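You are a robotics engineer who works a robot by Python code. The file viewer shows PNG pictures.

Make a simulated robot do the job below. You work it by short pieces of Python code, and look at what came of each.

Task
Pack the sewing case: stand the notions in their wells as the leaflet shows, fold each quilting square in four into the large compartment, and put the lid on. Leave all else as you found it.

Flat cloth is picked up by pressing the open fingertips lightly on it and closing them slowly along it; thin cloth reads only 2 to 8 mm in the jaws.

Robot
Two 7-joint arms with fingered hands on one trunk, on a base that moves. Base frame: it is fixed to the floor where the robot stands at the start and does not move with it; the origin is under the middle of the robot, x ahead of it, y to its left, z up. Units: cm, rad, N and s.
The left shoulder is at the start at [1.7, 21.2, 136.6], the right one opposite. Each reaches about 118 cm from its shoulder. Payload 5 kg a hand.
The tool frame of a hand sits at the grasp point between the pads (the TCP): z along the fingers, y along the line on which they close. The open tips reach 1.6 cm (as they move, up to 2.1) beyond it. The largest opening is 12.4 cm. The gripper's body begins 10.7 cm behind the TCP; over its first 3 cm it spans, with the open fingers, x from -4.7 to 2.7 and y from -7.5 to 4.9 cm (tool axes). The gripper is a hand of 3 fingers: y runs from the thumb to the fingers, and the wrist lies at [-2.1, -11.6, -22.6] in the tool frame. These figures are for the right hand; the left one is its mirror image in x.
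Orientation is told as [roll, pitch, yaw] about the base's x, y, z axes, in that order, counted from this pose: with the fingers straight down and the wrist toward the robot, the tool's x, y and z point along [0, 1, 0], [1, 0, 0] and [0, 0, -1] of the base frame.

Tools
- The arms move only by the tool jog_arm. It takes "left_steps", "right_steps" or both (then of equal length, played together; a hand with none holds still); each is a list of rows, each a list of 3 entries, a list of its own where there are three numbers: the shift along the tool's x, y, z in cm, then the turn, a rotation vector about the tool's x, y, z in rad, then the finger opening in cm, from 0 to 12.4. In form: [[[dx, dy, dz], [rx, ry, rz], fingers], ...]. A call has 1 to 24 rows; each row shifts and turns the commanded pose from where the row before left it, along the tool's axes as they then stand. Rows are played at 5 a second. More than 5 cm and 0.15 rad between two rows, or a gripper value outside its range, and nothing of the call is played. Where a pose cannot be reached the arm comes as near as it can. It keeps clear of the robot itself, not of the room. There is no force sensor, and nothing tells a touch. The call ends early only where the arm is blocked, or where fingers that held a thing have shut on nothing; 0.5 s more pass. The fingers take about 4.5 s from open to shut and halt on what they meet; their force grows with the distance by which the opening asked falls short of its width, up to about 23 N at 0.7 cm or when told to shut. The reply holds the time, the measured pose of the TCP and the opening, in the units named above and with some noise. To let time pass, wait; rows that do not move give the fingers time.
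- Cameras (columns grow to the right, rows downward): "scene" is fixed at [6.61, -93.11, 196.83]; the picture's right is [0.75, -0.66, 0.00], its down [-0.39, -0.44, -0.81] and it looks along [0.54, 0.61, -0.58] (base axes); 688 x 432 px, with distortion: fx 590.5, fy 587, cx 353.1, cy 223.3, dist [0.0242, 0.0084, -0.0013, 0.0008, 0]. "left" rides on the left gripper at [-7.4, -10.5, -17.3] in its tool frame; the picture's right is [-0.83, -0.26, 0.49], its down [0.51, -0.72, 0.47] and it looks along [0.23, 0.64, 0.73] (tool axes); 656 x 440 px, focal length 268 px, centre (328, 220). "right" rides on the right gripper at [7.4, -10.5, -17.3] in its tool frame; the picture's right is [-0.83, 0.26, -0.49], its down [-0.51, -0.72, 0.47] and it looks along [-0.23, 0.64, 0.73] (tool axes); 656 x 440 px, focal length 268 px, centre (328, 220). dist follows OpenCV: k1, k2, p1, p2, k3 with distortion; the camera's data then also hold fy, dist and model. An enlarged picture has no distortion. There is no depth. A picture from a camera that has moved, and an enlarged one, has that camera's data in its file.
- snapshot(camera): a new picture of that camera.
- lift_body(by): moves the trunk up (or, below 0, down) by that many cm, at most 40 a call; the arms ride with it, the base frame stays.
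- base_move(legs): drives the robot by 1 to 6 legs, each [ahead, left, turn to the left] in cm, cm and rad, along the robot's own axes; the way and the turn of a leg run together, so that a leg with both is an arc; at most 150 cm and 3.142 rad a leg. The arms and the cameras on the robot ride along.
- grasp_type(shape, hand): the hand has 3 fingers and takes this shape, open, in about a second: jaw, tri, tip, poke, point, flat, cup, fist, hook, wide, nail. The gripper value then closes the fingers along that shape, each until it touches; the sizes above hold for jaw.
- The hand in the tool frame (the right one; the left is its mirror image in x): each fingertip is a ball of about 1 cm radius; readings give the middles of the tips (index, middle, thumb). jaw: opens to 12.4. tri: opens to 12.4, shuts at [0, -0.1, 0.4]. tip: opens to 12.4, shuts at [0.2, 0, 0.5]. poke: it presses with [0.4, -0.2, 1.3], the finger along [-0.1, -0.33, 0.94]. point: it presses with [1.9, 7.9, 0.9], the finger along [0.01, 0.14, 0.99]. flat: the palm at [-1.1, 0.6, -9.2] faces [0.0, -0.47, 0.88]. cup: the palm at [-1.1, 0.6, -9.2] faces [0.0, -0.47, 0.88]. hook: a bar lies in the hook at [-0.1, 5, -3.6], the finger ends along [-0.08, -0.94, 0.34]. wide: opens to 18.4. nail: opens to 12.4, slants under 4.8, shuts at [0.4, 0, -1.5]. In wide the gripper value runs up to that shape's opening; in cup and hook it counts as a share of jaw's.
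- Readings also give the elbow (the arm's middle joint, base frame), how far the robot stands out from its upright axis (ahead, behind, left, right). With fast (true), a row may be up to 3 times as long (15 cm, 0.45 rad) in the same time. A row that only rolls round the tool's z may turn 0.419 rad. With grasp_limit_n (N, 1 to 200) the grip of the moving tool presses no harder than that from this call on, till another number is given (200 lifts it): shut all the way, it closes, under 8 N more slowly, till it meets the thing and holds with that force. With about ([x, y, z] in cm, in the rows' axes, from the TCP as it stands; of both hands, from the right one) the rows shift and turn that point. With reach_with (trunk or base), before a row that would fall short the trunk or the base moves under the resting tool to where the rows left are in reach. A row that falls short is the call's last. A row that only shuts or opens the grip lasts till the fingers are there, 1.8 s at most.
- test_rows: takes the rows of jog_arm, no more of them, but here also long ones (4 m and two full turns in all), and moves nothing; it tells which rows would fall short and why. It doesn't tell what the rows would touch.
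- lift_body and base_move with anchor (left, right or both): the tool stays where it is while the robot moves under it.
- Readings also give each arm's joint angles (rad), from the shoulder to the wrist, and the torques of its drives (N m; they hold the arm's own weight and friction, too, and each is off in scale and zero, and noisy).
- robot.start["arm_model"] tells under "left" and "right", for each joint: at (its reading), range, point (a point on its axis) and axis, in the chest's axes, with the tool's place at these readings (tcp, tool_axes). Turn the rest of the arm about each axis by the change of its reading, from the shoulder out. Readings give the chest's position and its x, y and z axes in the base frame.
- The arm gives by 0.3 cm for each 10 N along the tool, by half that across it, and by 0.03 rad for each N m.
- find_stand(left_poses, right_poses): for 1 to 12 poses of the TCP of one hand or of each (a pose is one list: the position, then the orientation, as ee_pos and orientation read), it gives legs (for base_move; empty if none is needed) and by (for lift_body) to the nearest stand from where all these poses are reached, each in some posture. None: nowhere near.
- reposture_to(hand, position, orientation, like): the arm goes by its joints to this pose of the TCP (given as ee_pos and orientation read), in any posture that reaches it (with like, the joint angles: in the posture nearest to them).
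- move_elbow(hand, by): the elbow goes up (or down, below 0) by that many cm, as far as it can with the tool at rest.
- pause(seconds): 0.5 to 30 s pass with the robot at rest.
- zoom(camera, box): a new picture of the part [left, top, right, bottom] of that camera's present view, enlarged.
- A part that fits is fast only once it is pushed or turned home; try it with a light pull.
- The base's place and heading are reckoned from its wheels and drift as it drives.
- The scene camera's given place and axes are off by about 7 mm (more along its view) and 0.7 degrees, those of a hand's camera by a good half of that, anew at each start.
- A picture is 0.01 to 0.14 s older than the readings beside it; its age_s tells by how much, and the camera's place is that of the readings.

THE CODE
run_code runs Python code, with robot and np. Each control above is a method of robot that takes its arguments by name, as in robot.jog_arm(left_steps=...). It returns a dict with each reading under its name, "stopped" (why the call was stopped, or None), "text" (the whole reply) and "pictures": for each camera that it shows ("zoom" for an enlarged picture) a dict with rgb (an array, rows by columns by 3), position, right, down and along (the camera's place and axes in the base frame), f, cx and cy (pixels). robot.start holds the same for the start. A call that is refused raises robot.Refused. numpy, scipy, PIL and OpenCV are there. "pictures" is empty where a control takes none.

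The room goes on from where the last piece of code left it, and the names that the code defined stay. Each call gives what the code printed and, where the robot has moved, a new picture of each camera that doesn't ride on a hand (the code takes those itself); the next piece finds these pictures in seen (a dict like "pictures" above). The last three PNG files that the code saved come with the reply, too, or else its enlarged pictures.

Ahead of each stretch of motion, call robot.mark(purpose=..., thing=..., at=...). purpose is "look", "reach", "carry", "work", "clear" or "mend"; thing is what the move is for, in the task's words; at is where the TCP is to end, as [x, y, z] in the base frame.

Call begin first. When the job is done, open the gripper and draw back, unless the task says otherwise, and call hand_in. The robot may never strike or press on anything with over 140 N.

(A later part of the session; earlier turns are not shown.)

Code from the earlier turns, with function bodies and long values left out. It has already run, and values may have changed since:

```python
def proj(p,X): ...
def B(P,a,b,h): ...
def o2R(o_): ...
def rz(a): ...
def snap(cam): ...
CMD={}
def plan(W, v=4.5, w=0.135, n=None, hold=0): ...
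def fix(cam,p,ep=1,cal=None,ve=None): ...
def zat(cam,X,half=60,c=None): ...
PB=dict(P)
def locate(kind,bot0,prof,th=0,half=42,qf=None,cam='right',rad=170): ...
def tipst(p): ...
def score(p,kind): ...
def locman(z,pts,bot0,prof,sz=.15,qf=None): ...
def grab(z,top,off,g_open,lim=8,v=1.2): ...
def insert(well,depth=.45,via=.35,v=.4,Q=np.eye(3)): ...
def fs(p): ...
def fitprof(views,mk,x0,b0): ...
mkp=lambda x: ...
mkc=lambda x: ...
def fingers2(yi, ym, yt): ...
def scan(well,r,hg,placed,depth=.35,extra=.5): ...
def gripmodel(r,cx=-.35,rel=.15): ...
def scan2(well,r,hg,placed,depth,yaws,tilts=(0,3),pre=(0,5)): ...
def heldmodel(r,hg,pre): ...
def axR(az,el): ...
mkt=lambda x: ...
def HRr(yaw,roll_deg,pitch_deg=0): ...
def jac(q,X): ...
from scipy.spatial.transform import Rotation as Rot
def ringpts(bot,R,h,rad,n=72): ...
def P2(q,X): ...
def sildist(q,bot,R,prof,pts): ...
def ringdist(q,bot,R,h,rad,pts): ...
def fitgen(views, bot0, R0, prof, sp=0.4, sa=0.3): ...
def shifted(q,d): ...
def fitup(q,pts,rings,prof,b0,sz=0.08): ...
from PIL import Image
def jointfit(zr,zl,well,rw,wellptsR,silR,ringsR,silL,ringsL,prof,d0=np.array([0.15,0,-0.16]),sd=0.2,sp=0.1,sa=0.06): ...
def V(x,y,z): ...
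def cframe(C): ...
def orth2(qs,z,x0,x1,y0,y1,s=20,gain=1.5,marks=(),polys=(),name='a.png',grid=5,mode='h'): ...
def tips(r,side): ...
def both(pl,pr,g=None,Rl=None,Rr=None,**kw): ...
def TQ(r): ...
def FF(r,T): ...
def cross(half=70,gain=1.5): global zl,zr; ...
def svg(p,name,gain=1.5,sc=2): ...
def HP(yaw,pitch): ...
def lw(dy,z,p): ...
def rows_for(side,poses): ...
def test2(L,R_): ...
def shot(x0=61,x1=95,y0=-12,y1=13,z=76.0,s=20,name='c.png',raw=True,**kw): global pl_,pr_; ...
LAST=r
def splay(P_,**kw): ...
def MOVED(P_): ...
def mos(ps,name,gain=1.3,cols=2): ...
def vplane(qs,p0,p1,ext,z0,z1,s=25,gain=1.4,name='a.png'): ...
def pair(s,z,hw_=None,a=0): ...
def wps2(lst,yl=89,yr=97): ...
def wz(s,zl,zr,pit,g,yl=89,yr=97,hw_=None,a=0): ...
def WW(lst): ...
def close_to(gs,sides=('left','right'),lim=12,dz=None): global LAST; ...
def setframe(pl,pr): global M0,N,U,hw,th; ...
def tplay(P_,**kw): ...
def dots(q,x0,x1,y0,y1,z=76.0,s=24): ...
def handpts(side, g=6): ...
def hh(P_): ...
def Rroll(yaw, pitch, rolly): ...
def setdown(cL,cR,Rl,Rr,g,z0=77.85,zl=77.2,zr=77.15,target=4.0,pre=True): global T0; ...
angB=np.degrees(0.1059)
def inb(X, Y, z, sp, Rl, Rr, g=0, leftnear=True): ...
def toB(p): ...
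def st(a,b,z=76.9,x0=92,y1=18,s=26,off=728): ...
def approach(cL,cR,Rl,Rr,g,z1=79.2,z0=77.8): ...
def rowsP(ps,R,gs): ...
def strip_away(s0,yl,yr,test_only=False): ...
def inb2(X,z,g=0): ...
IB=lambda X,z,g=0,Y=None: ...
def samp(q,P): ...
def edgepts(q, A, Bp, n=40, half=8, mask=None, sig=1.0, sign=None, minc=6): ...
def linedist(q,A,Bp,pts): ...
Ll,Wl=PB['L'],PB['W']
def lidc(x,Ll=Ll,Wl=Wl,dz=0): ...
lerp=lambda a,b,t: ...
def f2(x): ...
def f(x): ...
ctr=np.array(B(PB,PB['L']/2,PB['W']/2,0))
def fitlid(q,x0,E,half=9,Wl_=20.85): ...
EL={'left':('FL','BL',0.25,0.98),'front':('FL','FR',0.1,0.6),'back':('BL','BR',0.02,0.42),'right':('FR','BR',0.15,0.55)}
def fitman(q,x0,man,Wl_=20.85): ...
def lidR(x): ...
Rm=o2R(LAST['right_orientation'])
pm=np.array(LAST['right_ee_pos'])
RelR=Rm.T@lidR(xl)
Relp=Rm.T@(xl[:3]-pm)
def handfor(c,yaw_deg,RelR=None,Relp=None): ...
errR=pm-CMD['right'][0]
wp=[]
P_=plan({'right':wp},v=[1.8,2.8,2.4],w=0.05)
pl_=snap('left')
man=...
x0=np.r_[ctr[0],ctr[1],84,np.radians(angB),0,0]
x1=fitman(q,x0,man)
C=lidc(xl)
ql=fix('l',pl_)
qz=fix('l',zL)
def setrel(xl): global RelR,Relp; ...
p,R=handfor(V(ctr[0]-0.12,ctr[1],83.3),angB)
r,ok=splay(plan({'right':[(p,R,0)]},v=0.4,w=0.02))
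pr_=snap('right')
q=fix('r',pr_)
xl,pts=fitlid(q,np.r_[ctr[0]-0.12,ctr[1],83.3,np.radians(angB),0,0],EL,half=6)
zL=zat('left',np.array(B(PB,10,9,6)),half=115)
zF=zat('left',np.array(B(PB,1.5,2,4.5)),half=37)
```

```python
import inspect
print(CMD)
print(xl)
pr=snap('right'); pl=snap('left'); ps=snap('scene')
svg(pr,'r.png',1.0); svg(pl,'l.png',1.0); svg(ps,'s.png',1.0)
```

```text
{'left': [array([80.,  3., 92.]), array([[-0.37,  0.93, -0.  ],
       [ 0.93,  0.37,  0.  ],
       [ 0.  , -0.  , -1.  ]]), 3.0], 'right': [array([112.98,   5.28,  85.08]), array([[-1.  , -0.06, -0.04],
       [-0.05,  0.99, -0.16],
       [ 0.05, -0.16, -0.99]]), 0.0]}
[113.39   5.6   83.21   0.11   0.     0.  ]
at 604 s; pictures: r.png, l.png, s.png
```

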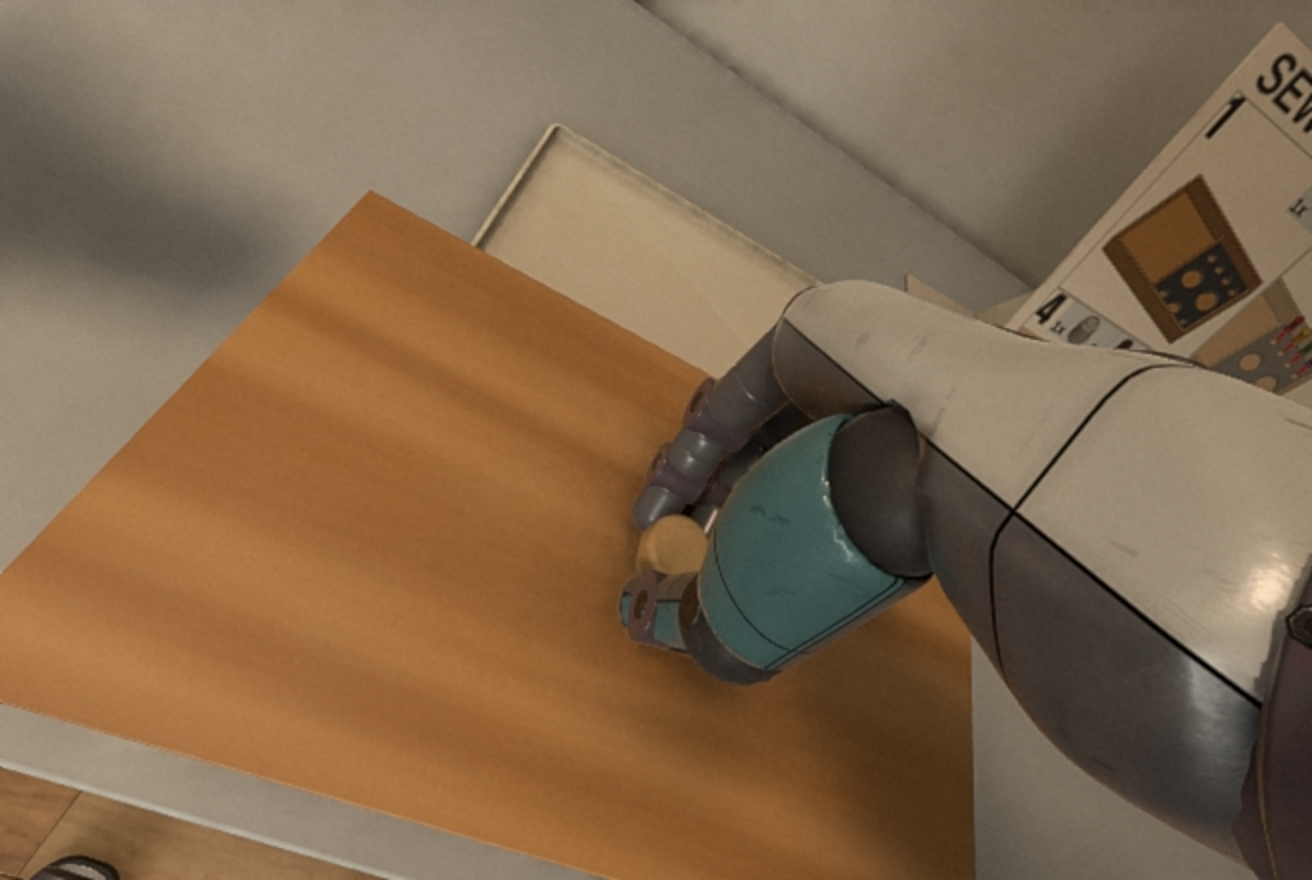

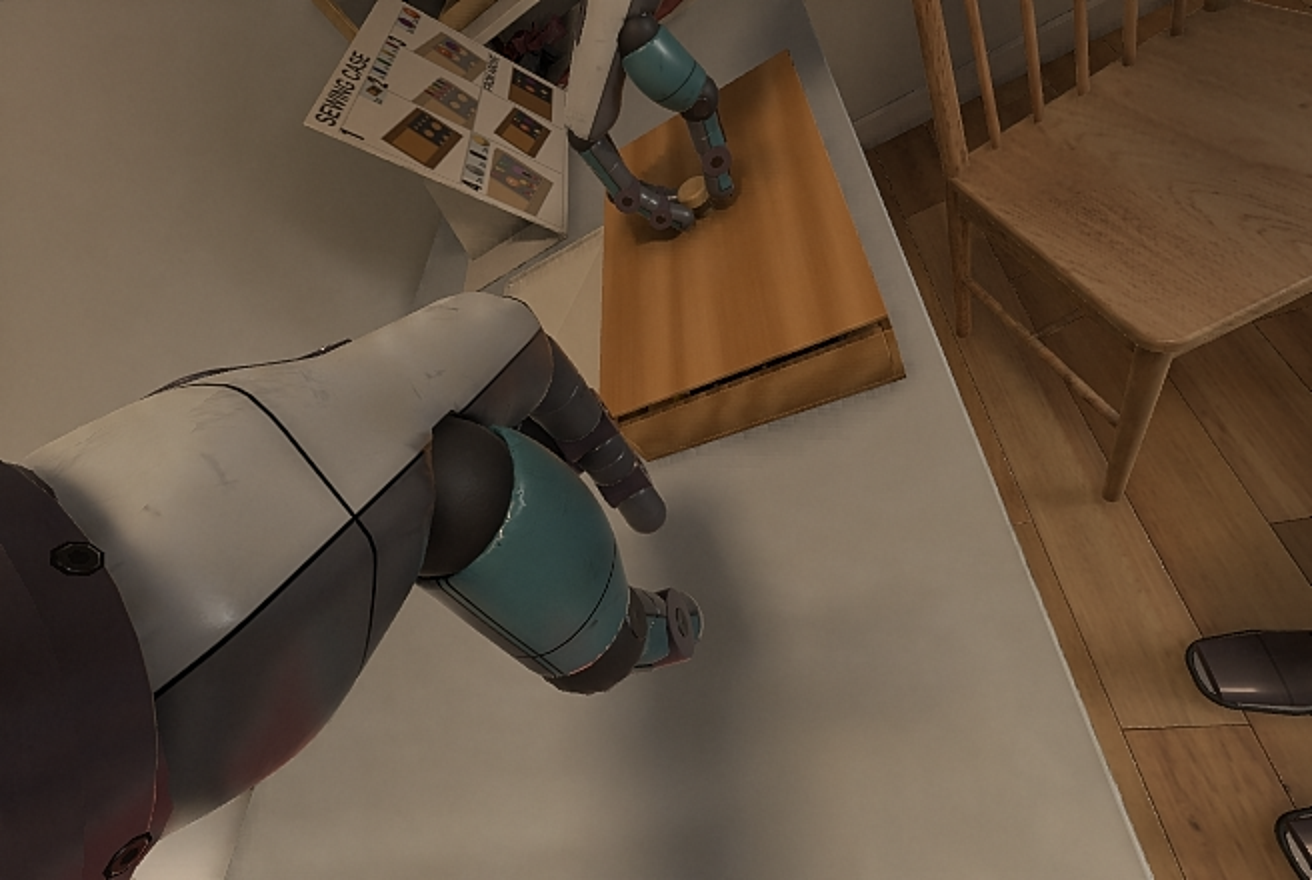

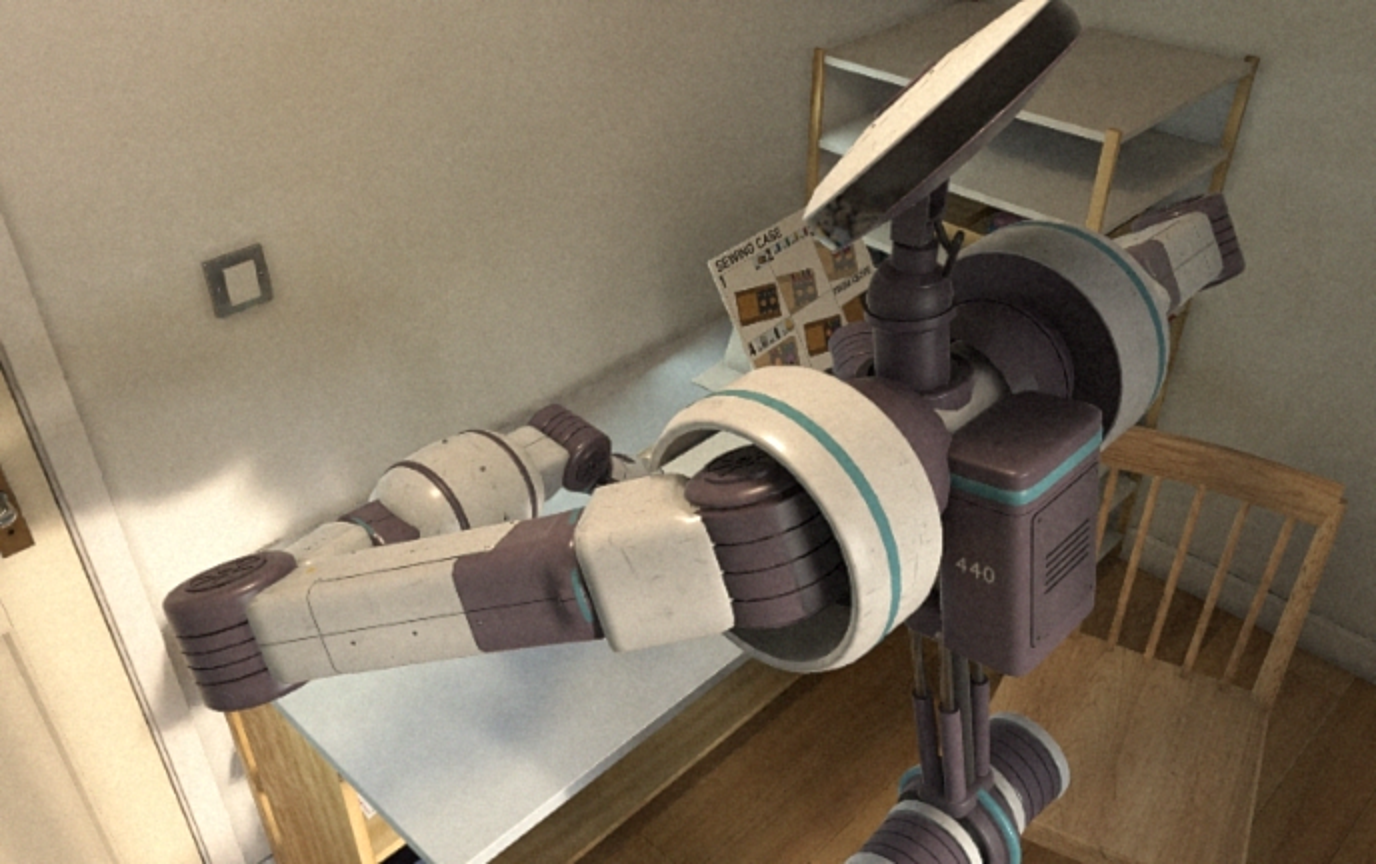

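```python
from PIL import ImageDraw
def ovl(z,c,name,extra=[]):
    q=fix(c,z)
    im=(255*(z['rgb']/255.)**(1/1.5)).astype(np.uint8)
    I=Image.fromarray(im).resize((im.shape[1]*2,im.shape[0]*2),Image.BICUBIC); d=ImageDraw.Draw(I)
    def pt(X,col):
        u,v=proj(q,np.array(X))[0]; u=2*u+.5; v=2*v+.5
        d.ellipse([u-3,v-3,u+3,v+3],outline=col)
    for a,b in [(0,0),(35.94,0),(0,20.93),(35.94,20.93)]:
        pt(B(PB,a,b,0),'lime'); pt(B(PB,a,b,5.6),'cyan')
    for k,X in lidc(xl,Ll,20.85).items(): pt(X,'red')
    I.save(name)
z1=zat('left',np.array(B(PB,1.5,2,4.5)),half=37)
z2=zat('left',np.array(B(PB,1.5,18,4.5)),half=37)
z3=zat('left',np.array(B(PB,10,9,6)),half=115)
ovl(z1,'l','a.png'); ovl(z2,'l','b.png'); ovl(z3,'l','c.png')
print(Ll,Wl,fix('l',z1)['position'],toB(fix('l',z1)['position']))
```

```text
35.94153025120379 20.925504210001563 [ 72.69  -7.67 109.77] [-24.    1.6 109.8]
at 604 s; pictures: a.png, b.png, c.png
```

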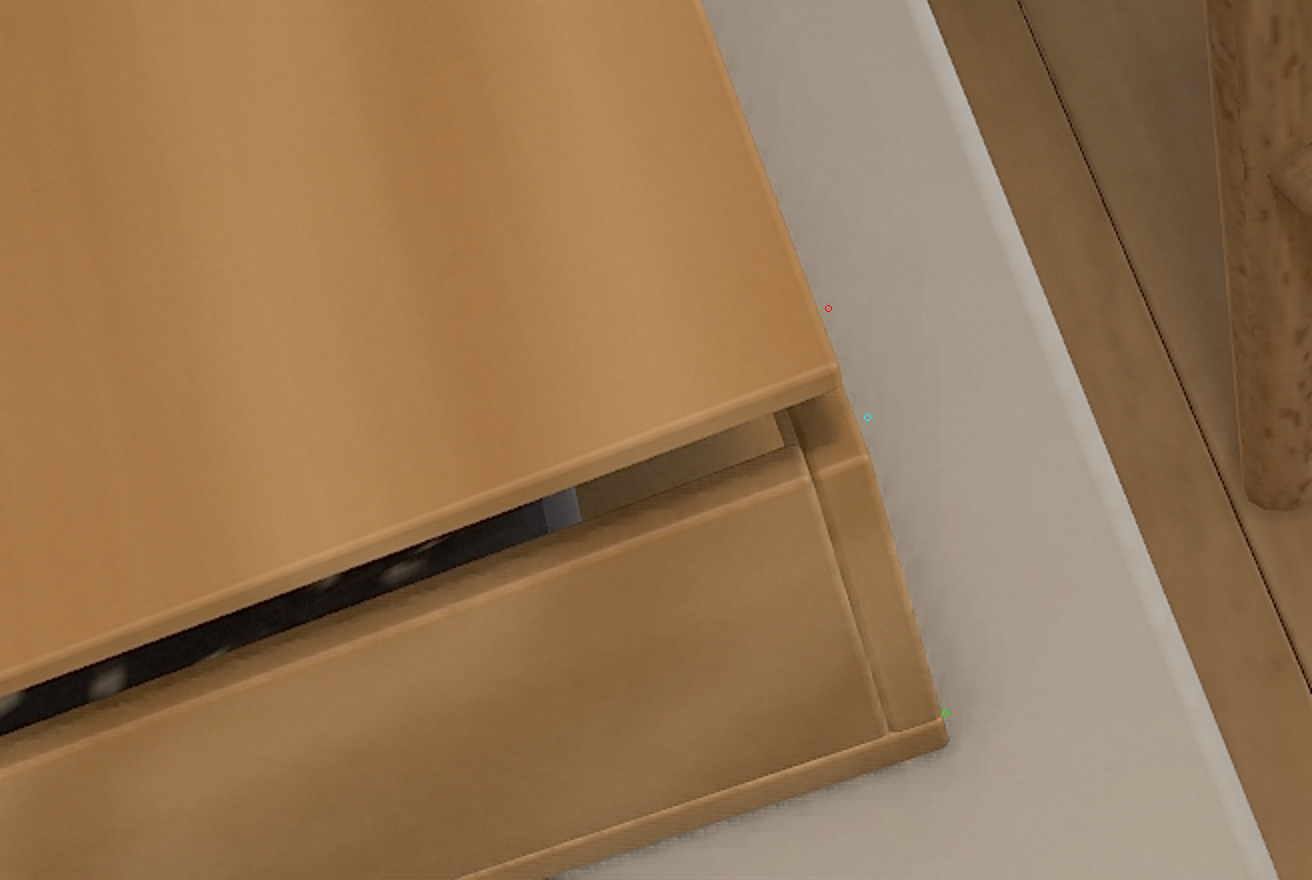

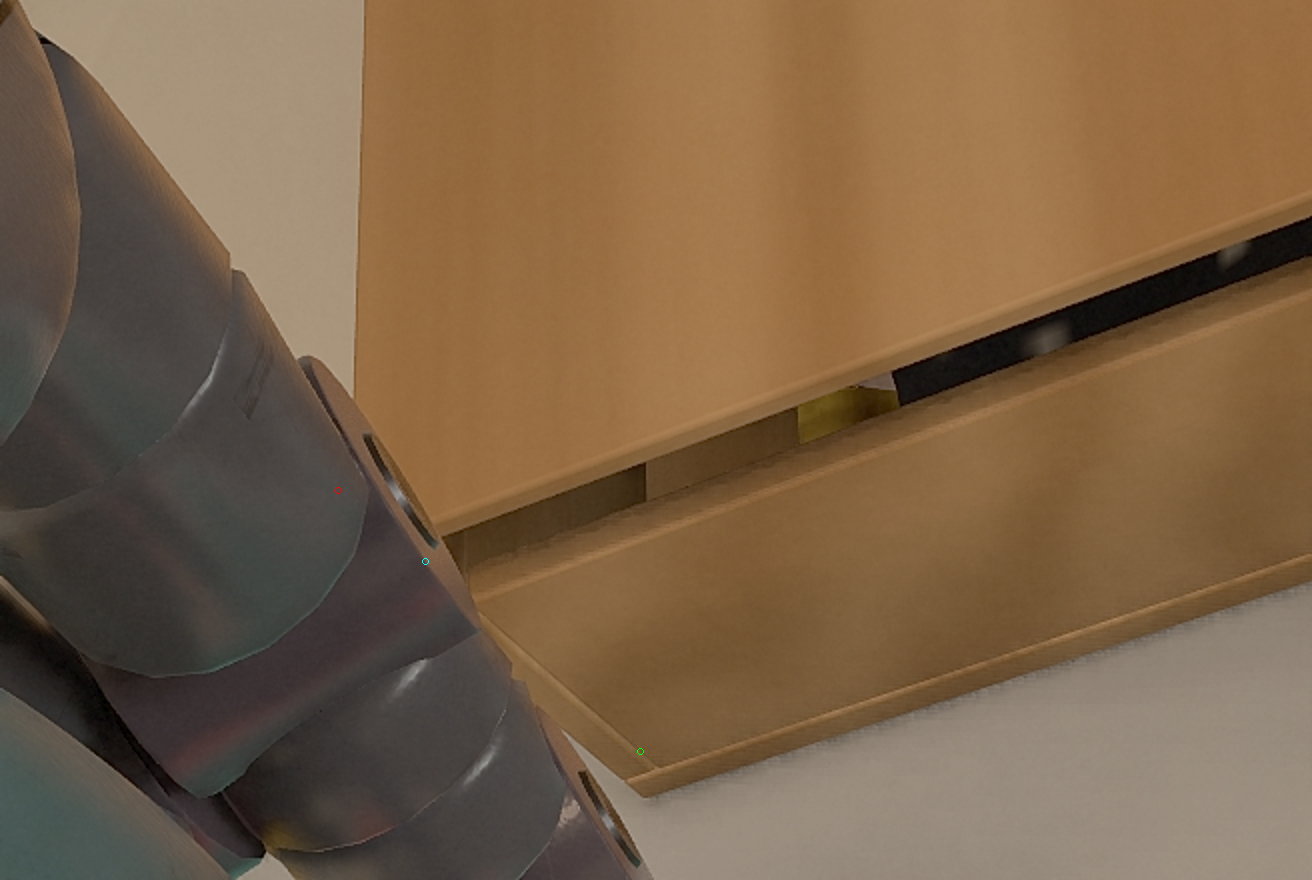

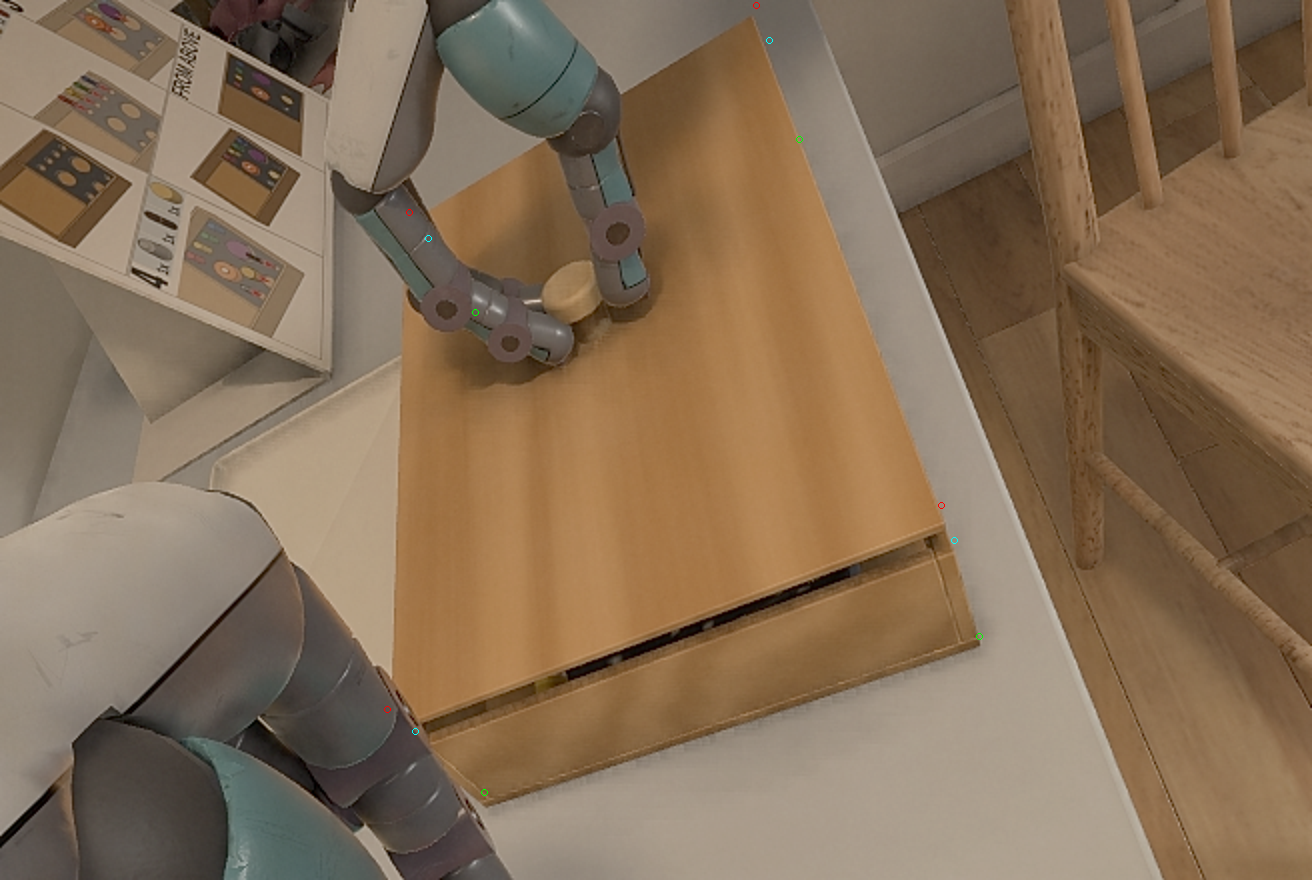

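```python
ea=V(np.cos(PB['ba']),np.sin(PB['ba']),0); eb=V(-np.sin(PB['ba']),np.cos(PB['ba']),0)
T0=TQ(LAST)
p0,R0,_=CMD['right']; p0=p0.copy()
p1=p0+0.15*ea-0.04*eb+V(0,0,-0.5); p2=p1+V(0,0,-0.65)
robot.mark(purpose='carry',thing='lid',at=[float(x) for x in p2])
r,ok=splay(plan({'right':[(p1,R0,0.0),(p2,R0,0.0)]},v=0.4))
print(r['right_ee_pos'],r['right_opening'],FF(r,T0))
xl2,pts=fitlid(fix('r',snap('right')),xl+np.r_[p2-p0,0,0,0],EL,half=9)
xl=xl2
z1=zat('left',np.array(B(PB,1.5,2,4.5)),half=37)
z2=zat('left',np.array(B(PB,1.5,18,4.5)),half=37)
z3=zat('left',np.array(B(PB,10,9,6)),half=115)
ovl(z1,'l','a.png'); ovl(z2,'l','b.png'); ovl(z3,'l','c.png')
```

```text
right t 604.8 pos [113.19, 5.19, 83.87] err [ 0.06 -0.06 -0.06] rot err [0.001, 0.005, 0.003] open 2.02 elbow [144.9, -30.99, 127.19] chest z 137.06
[113.19, 5.19, 83.87] 2.02 {'left': array([ 0.2,  0.1, -0.2]), 'right': array([-0.4,  0.7, -0.8])}
{'left': 40, 'front': 32, 'back': 40, 'right': 37} [113.48   5.52  82.06] [6.07 0.13 0.11] res 0.15
at 605 s; pictures: scene, a.png, b.png, c.png
```

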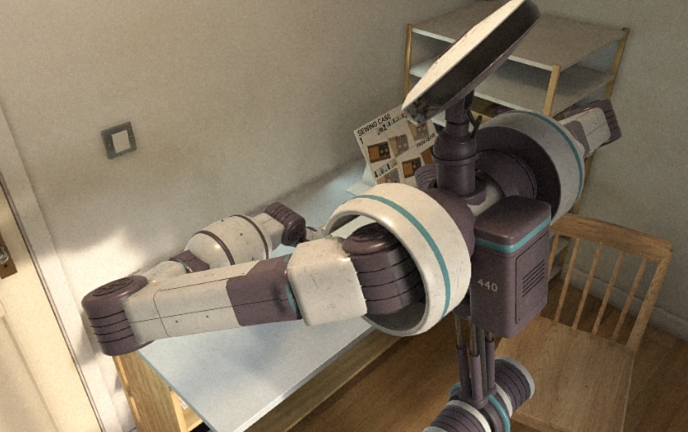

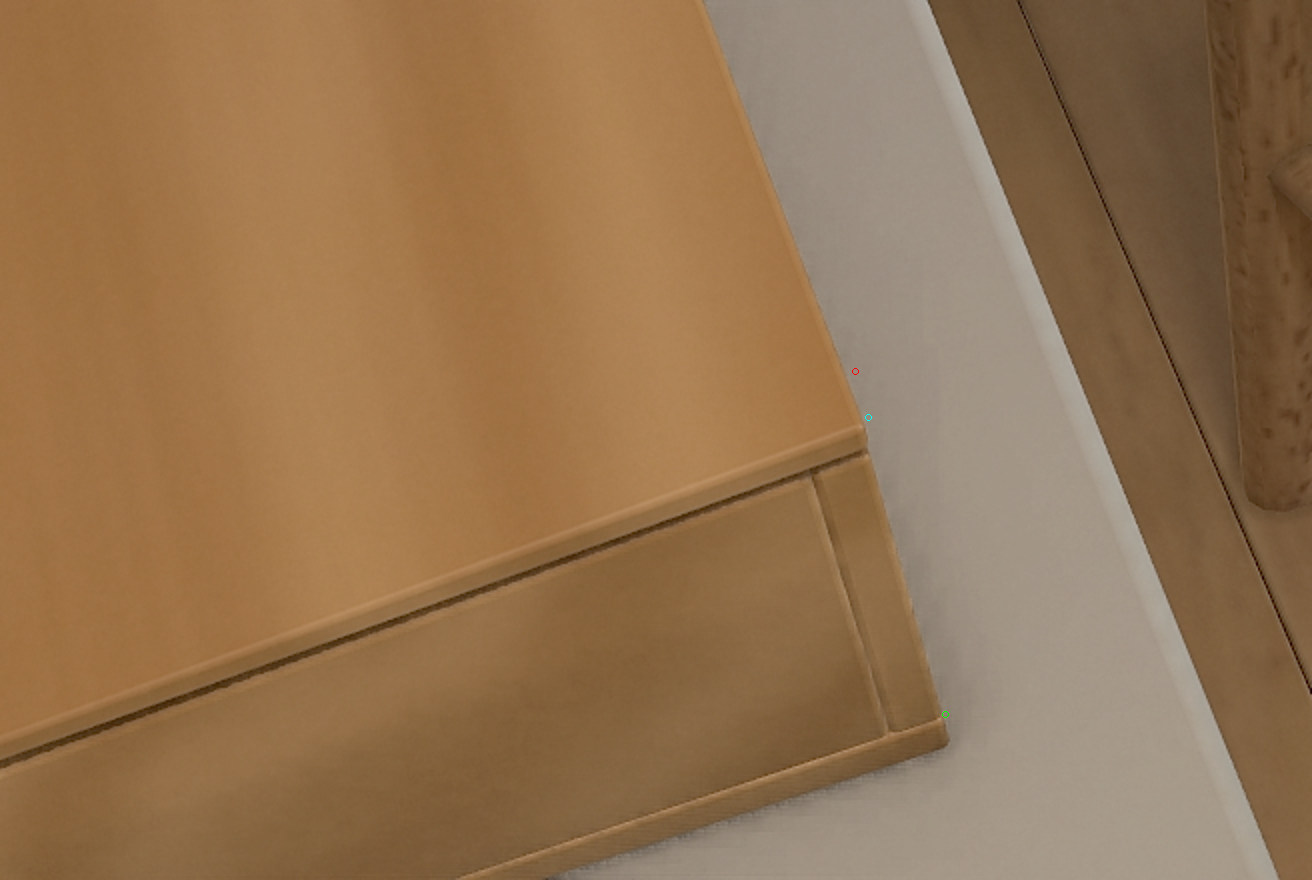

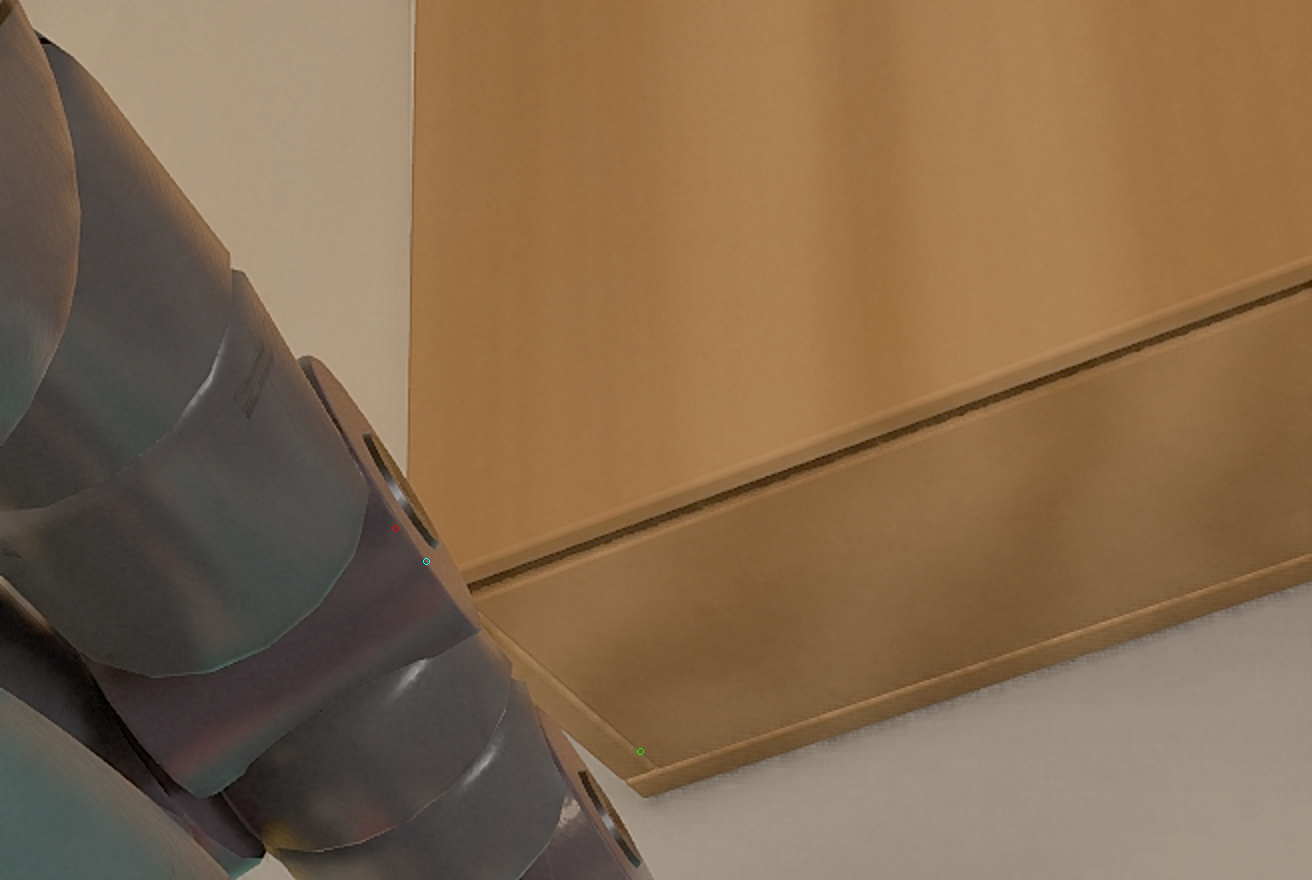

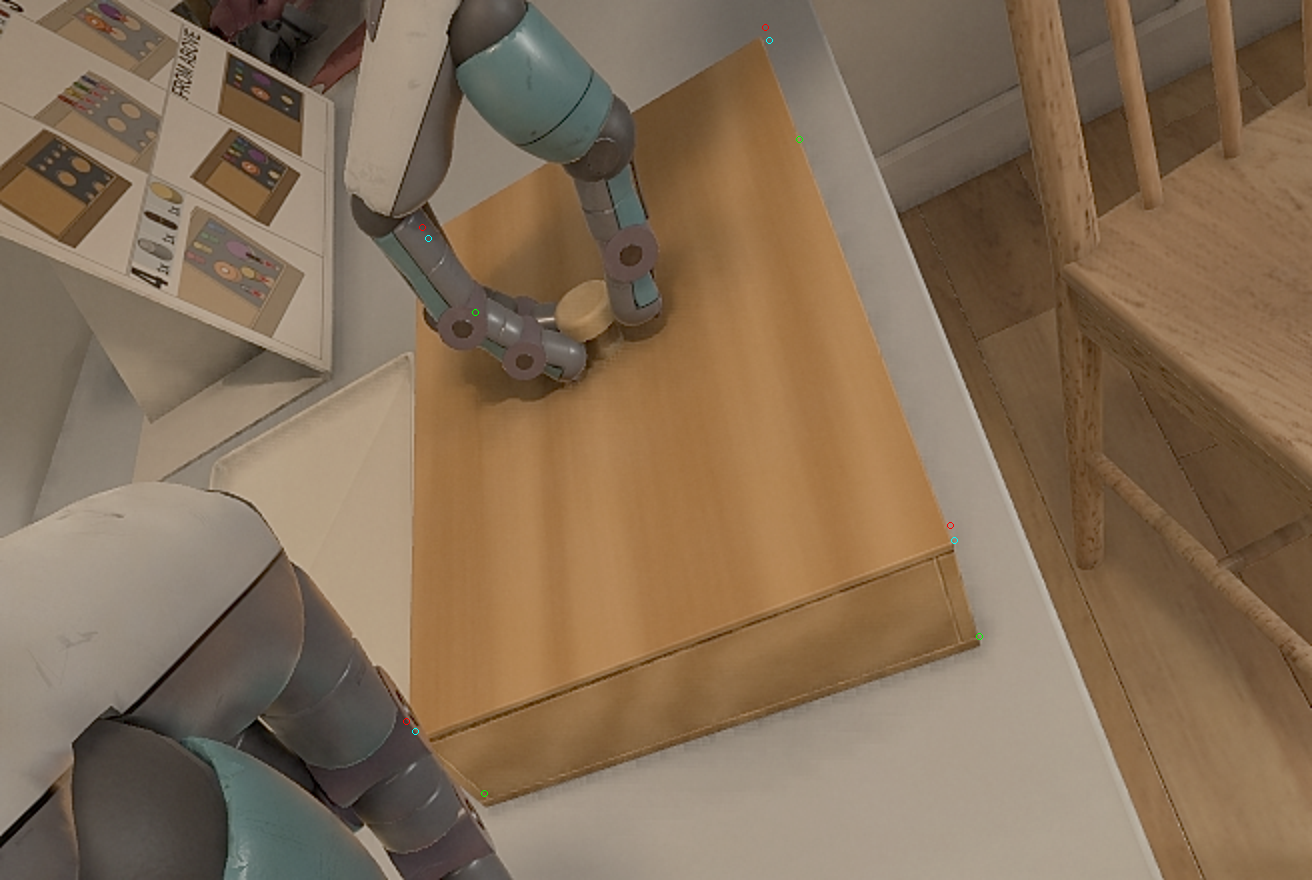

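```python
p3=p2+V(0,0,-0.5)
robot.mark(purpose='carry',thing='lid',at=[float(x) for x in p3])
r,ok=splay(plan({'right':[(p3,R0,0.0)]},v=0.3))
print(r['right_ee_pos'],r['right_opening'],FF(r,T0))
xl2,pts=fitlid(fix('r',snap('right')),xl+np.r_[(p3-p2)*.7,0,0,0],EL,half=9)
xl=xl2
z1=zat('left',np.array(B(PB,1.5,2,4.5)),half=37)
z2=zat('left',np.array(B(PB,1.5,18,4.5)),half=37)
z3=zat('left',np.array(B(PB,10,9,6)),half=115)
ovl(z1,'l','a.png'); ovl(z2,'l','b.png'); ovl(z3,'l','c.png')
```

```text
right t 605.4 pos [113.17, 5.21, 83.58] err [ 0.04 -0.04  0.15] rot err [0.002, 0.007, 0.002] open 2.05 elbow [144.79, -30.99, 127.09] chest z 137.06
[113.17, 5.21, 83.58] 2.05 {'left': array([-0.6,  0.2,  1. ]), 'right': array([-0. , -0.7,  7. ])}
{'left': 40, 'front': 32, 'back': 40, 'right': 36} [113.47   5.51  81.78] [ 6.05 -0.03  0.44] res 0.15
at 605 s; pictures: scene, a.png, b.png, c.png
```

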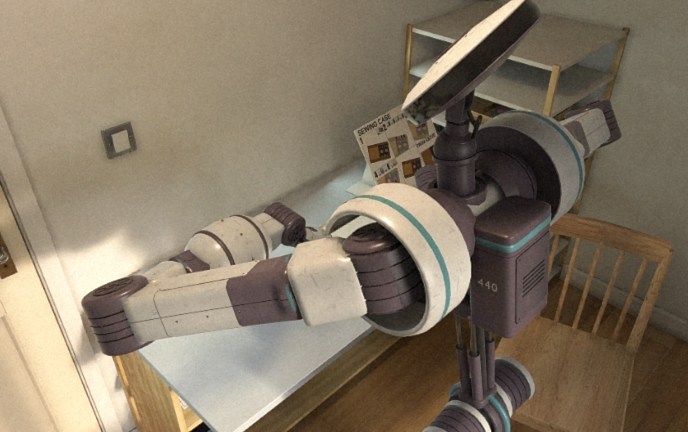

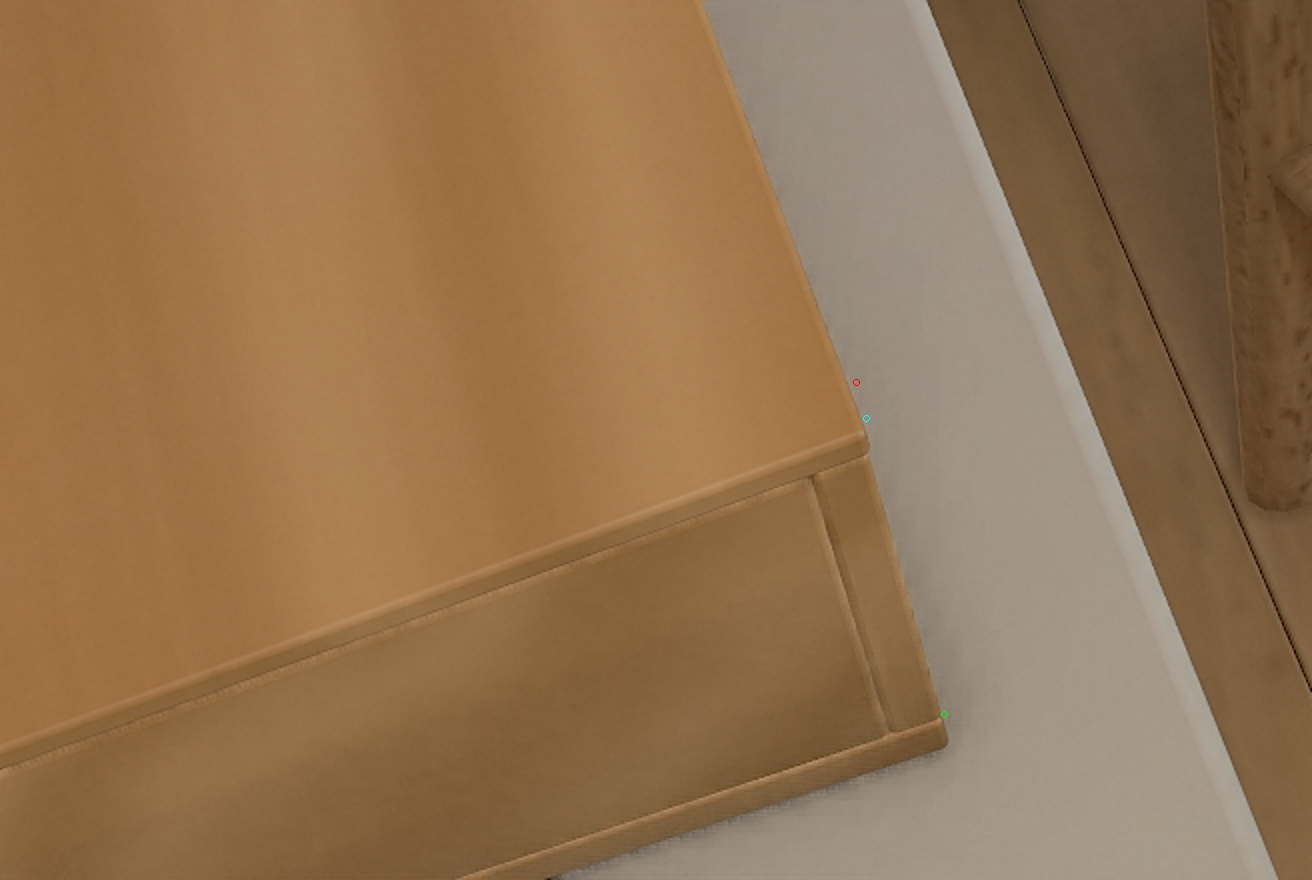

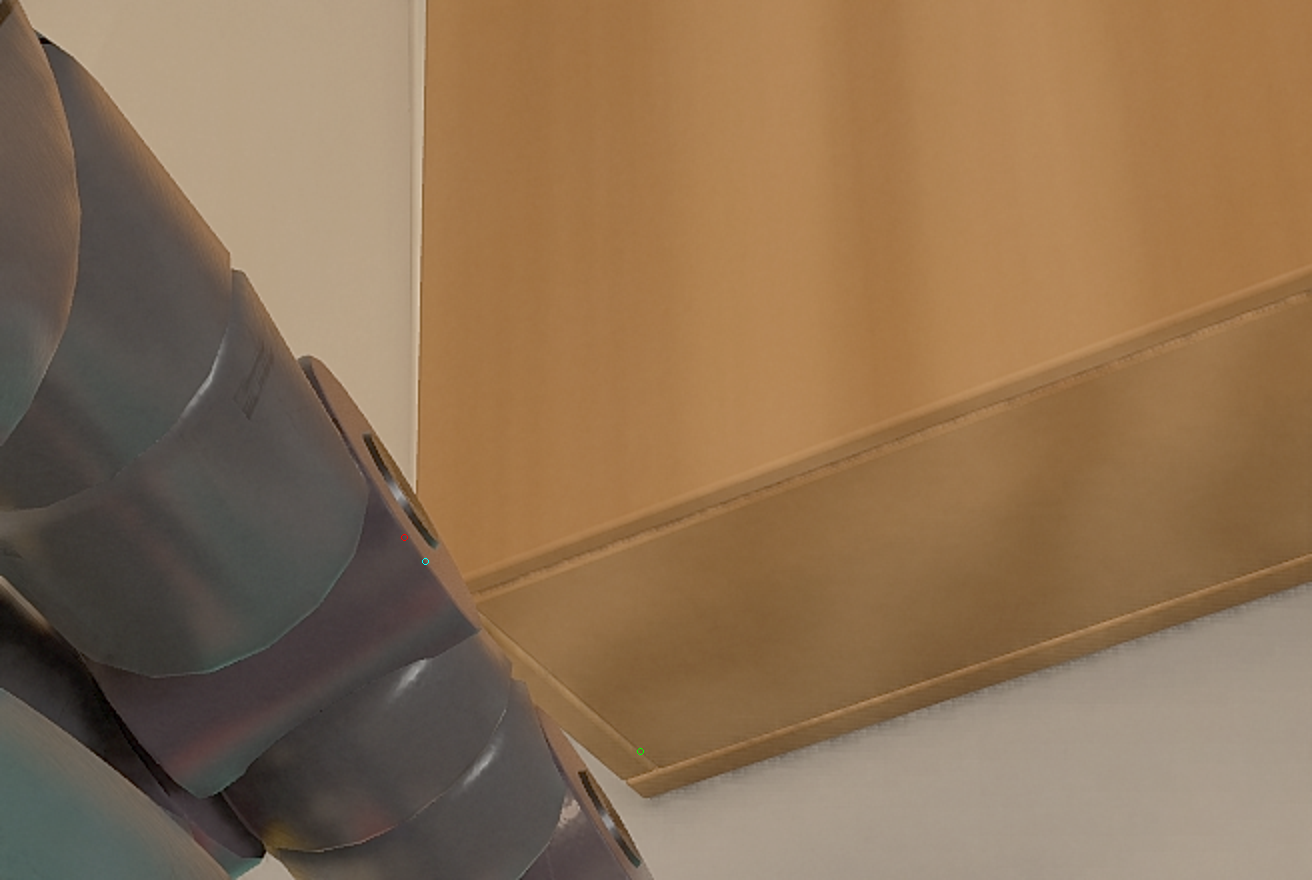

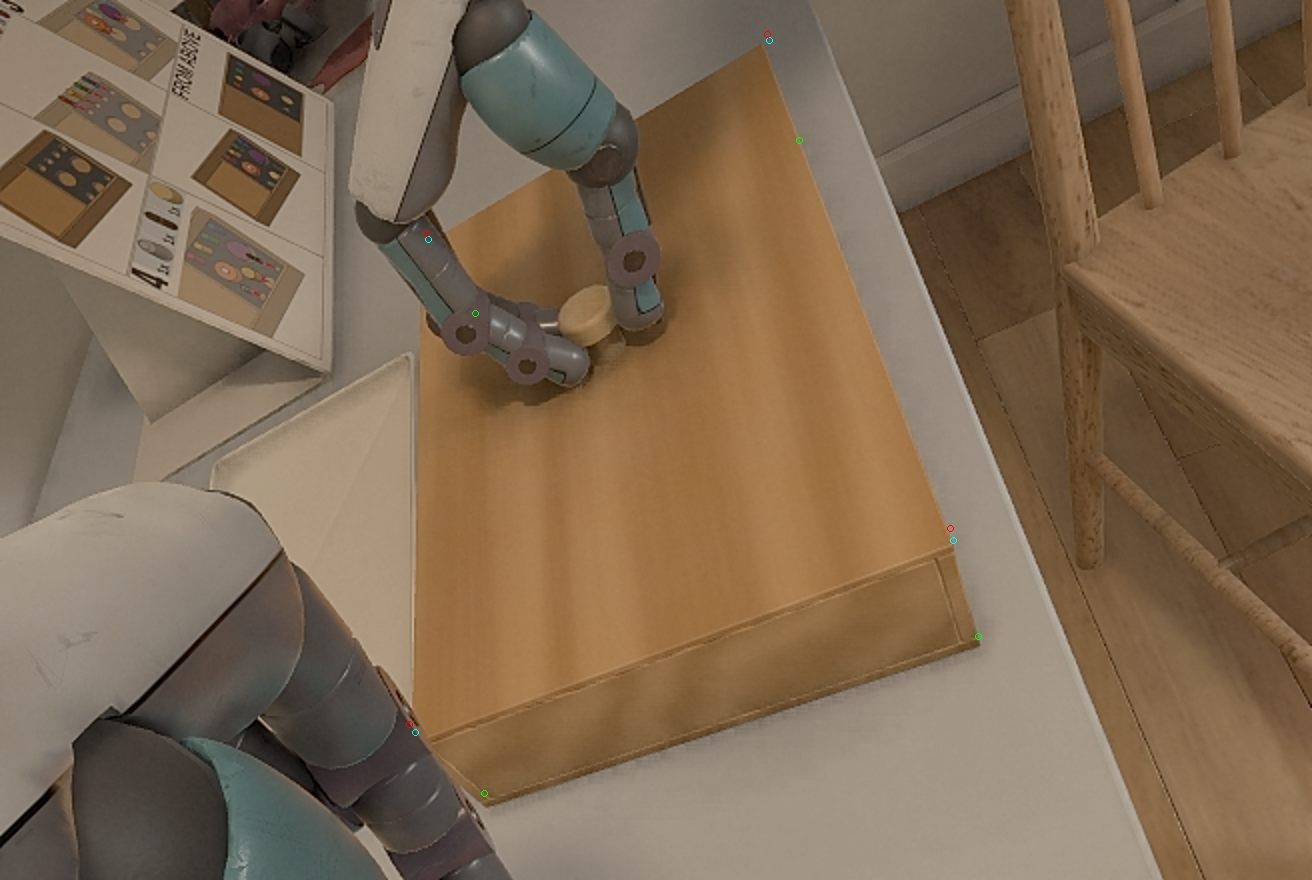

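```python
p4=p3+V(0,0,-0.7)
robot.mark(purpose='work',thing='lid',at=[float(x) for x in p4])
r,ok=splay(plan({'right':[(p4,R0,0.0)]},v=0.35))
print(r['right_ee_pos'],r['right_opening'],FF(r,T0))
xl2,pts=fitlid(fix('r',snap('right')),xl,EL,half=9)
z1=zat('left',np.array(B(PB,1.5,2,4.5)),half=37)
z3=zat('left',np.array(B(PB,18,10,7)),half=40)
ovl(z1,'l','a.png'); ovl(z3,'l','c.png')
```

```text
right t 606.3 pos [113.14, 5.37, 83.51] err [0.01 0.12 0.78] rot err [0.013, 0.008, 0.0] open 2.0 elbow [144.82, -31.0, 126.9] chest z 137.08
[113.14, 5.37, 83.51] 2.0 {'left': array([ 0.6,  0.3, -1. ]), 'right': array([-1.3, -0.5, 25.1])}
{'left': 40, 'front': 30, 'back': 40, 'right': 36} [113.45   5.52  81.78] [ 6.12 -0.1   0.46] res 0.13
at 606 s; pictures: scene, a.png, c.png
```

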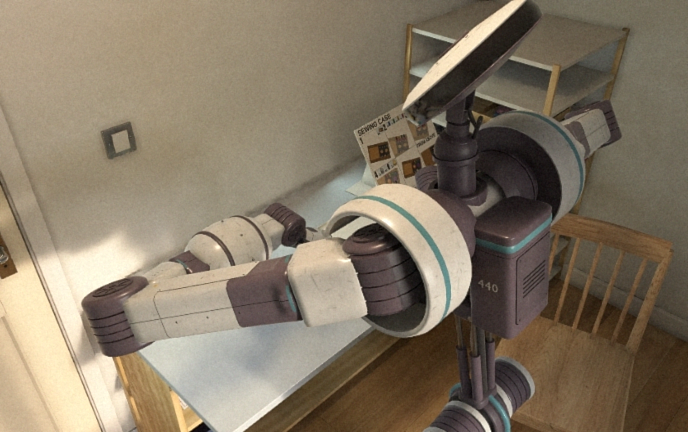

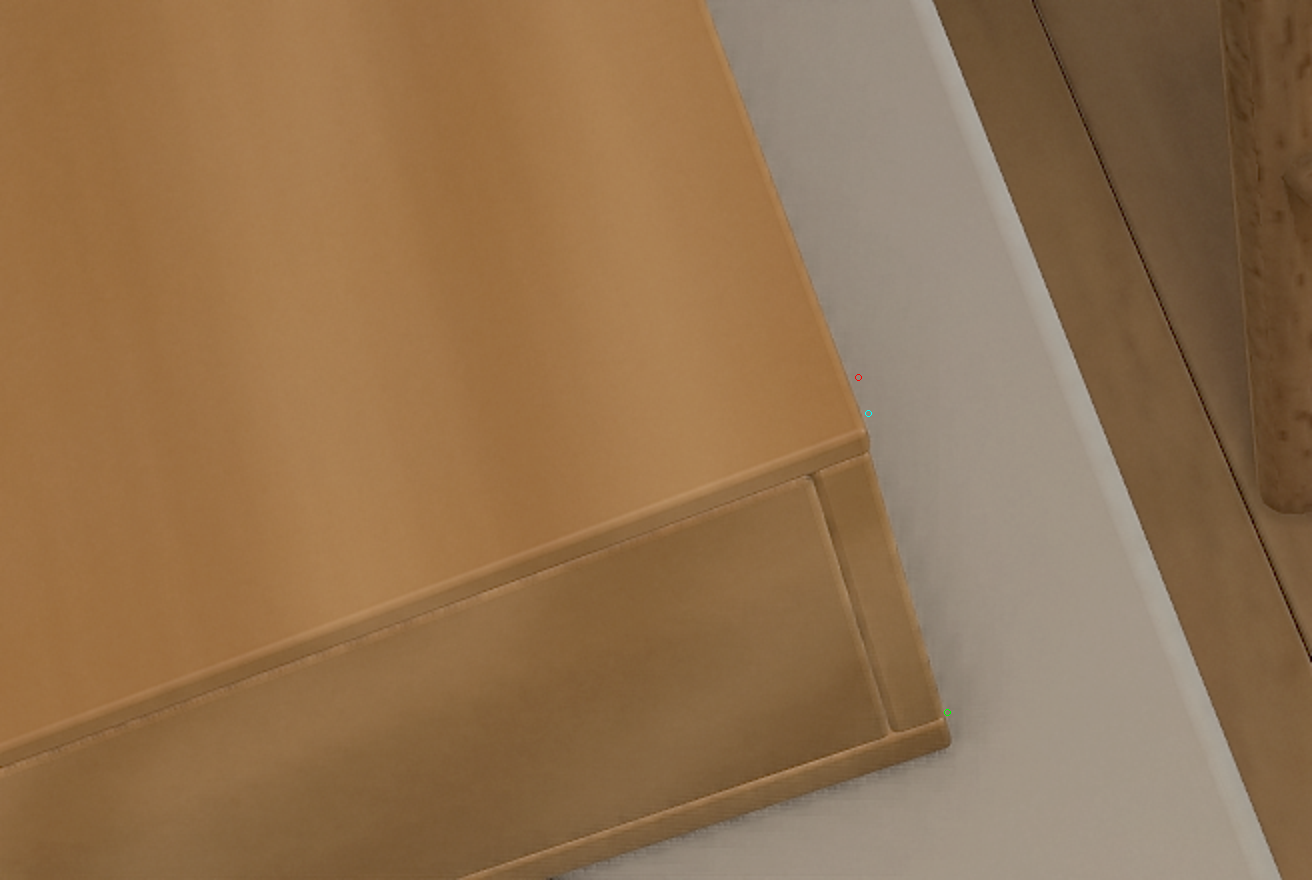

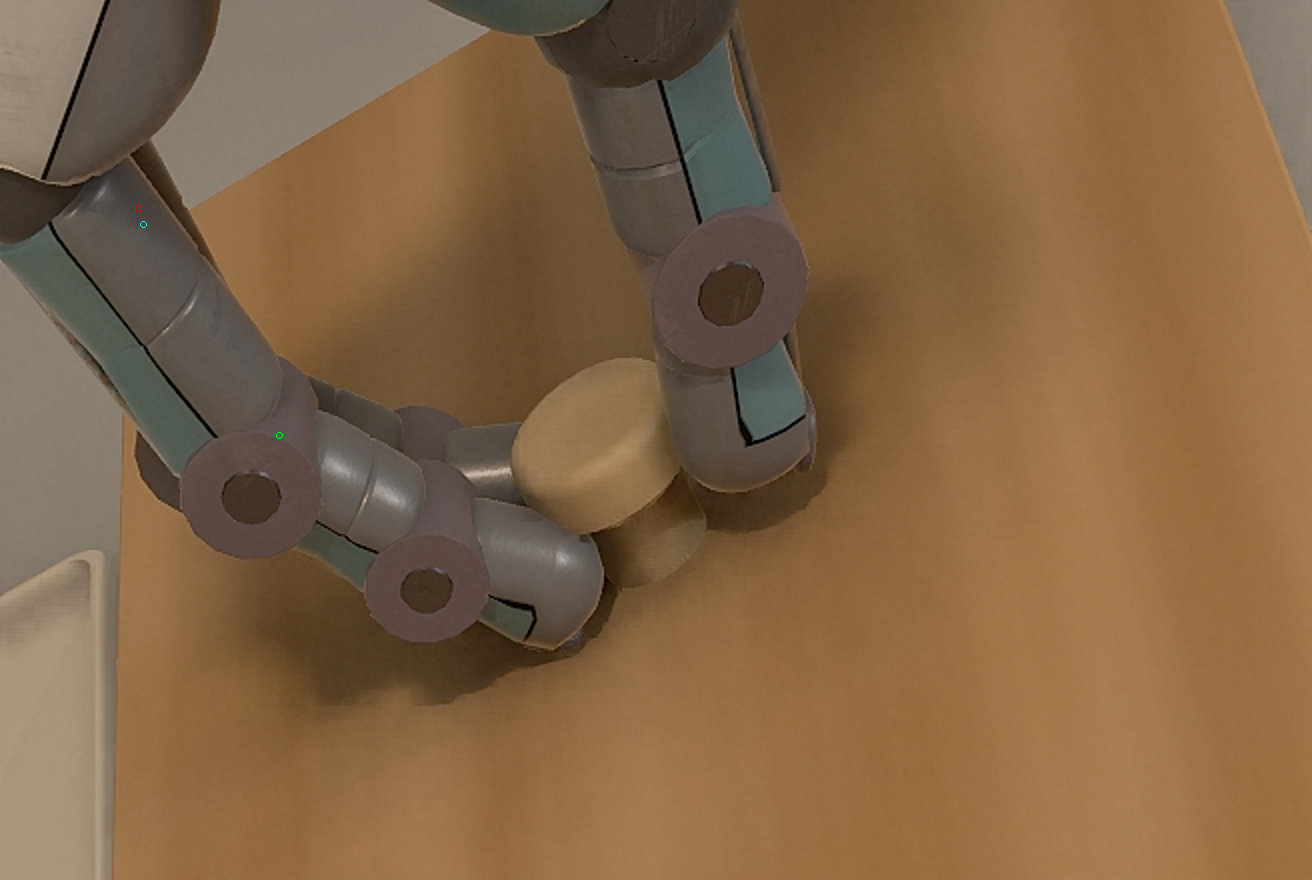

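```python
p5=p2+V(0,0,-0.03)
robot.mark(purpose='work',thing='lid',at=[float(x) for x in p5])
r,ok=splay(plan({'right':[(p5,R0,0.0)]},v=0.45))
print(r['right_ee_pos'],r['right_opening'],FF(r,T0))
xl2,pts=fitlid(fix('r',snap('right')),xl,EL,half=9)
z1=zat('left',np.array(B(PB,1.5,2,4.5)),half=37)
z2=zat('left',np.array(B(PB,1.5,18,4.5)),half=37)
ovl(z1,'l','a.png'); ovl(z2,'l','b.png')
```

```text
right t 607.4 pos [113.2, 5.23, 83.84] err [ 0.07 -0.02 -0.06] rot err [0.003, 0.006, 0.003] open 1.93 elbow [144.9, -30.99, 127.22] chest z 137.06
[113.2, 5.23, 83.84] 1.93 {'left': array([-0.8, -0. ,  1.2]), 'right': array([-0.4,  0.1,  1.9])}
{'left': 40, 'front': 31, 'back': 40, 'right': 37} [113.56   5.47  82.06] [ 6.26 -0.24  0.62] res 0.13
at 607 s; pictures: scene, a.png, b.png
```

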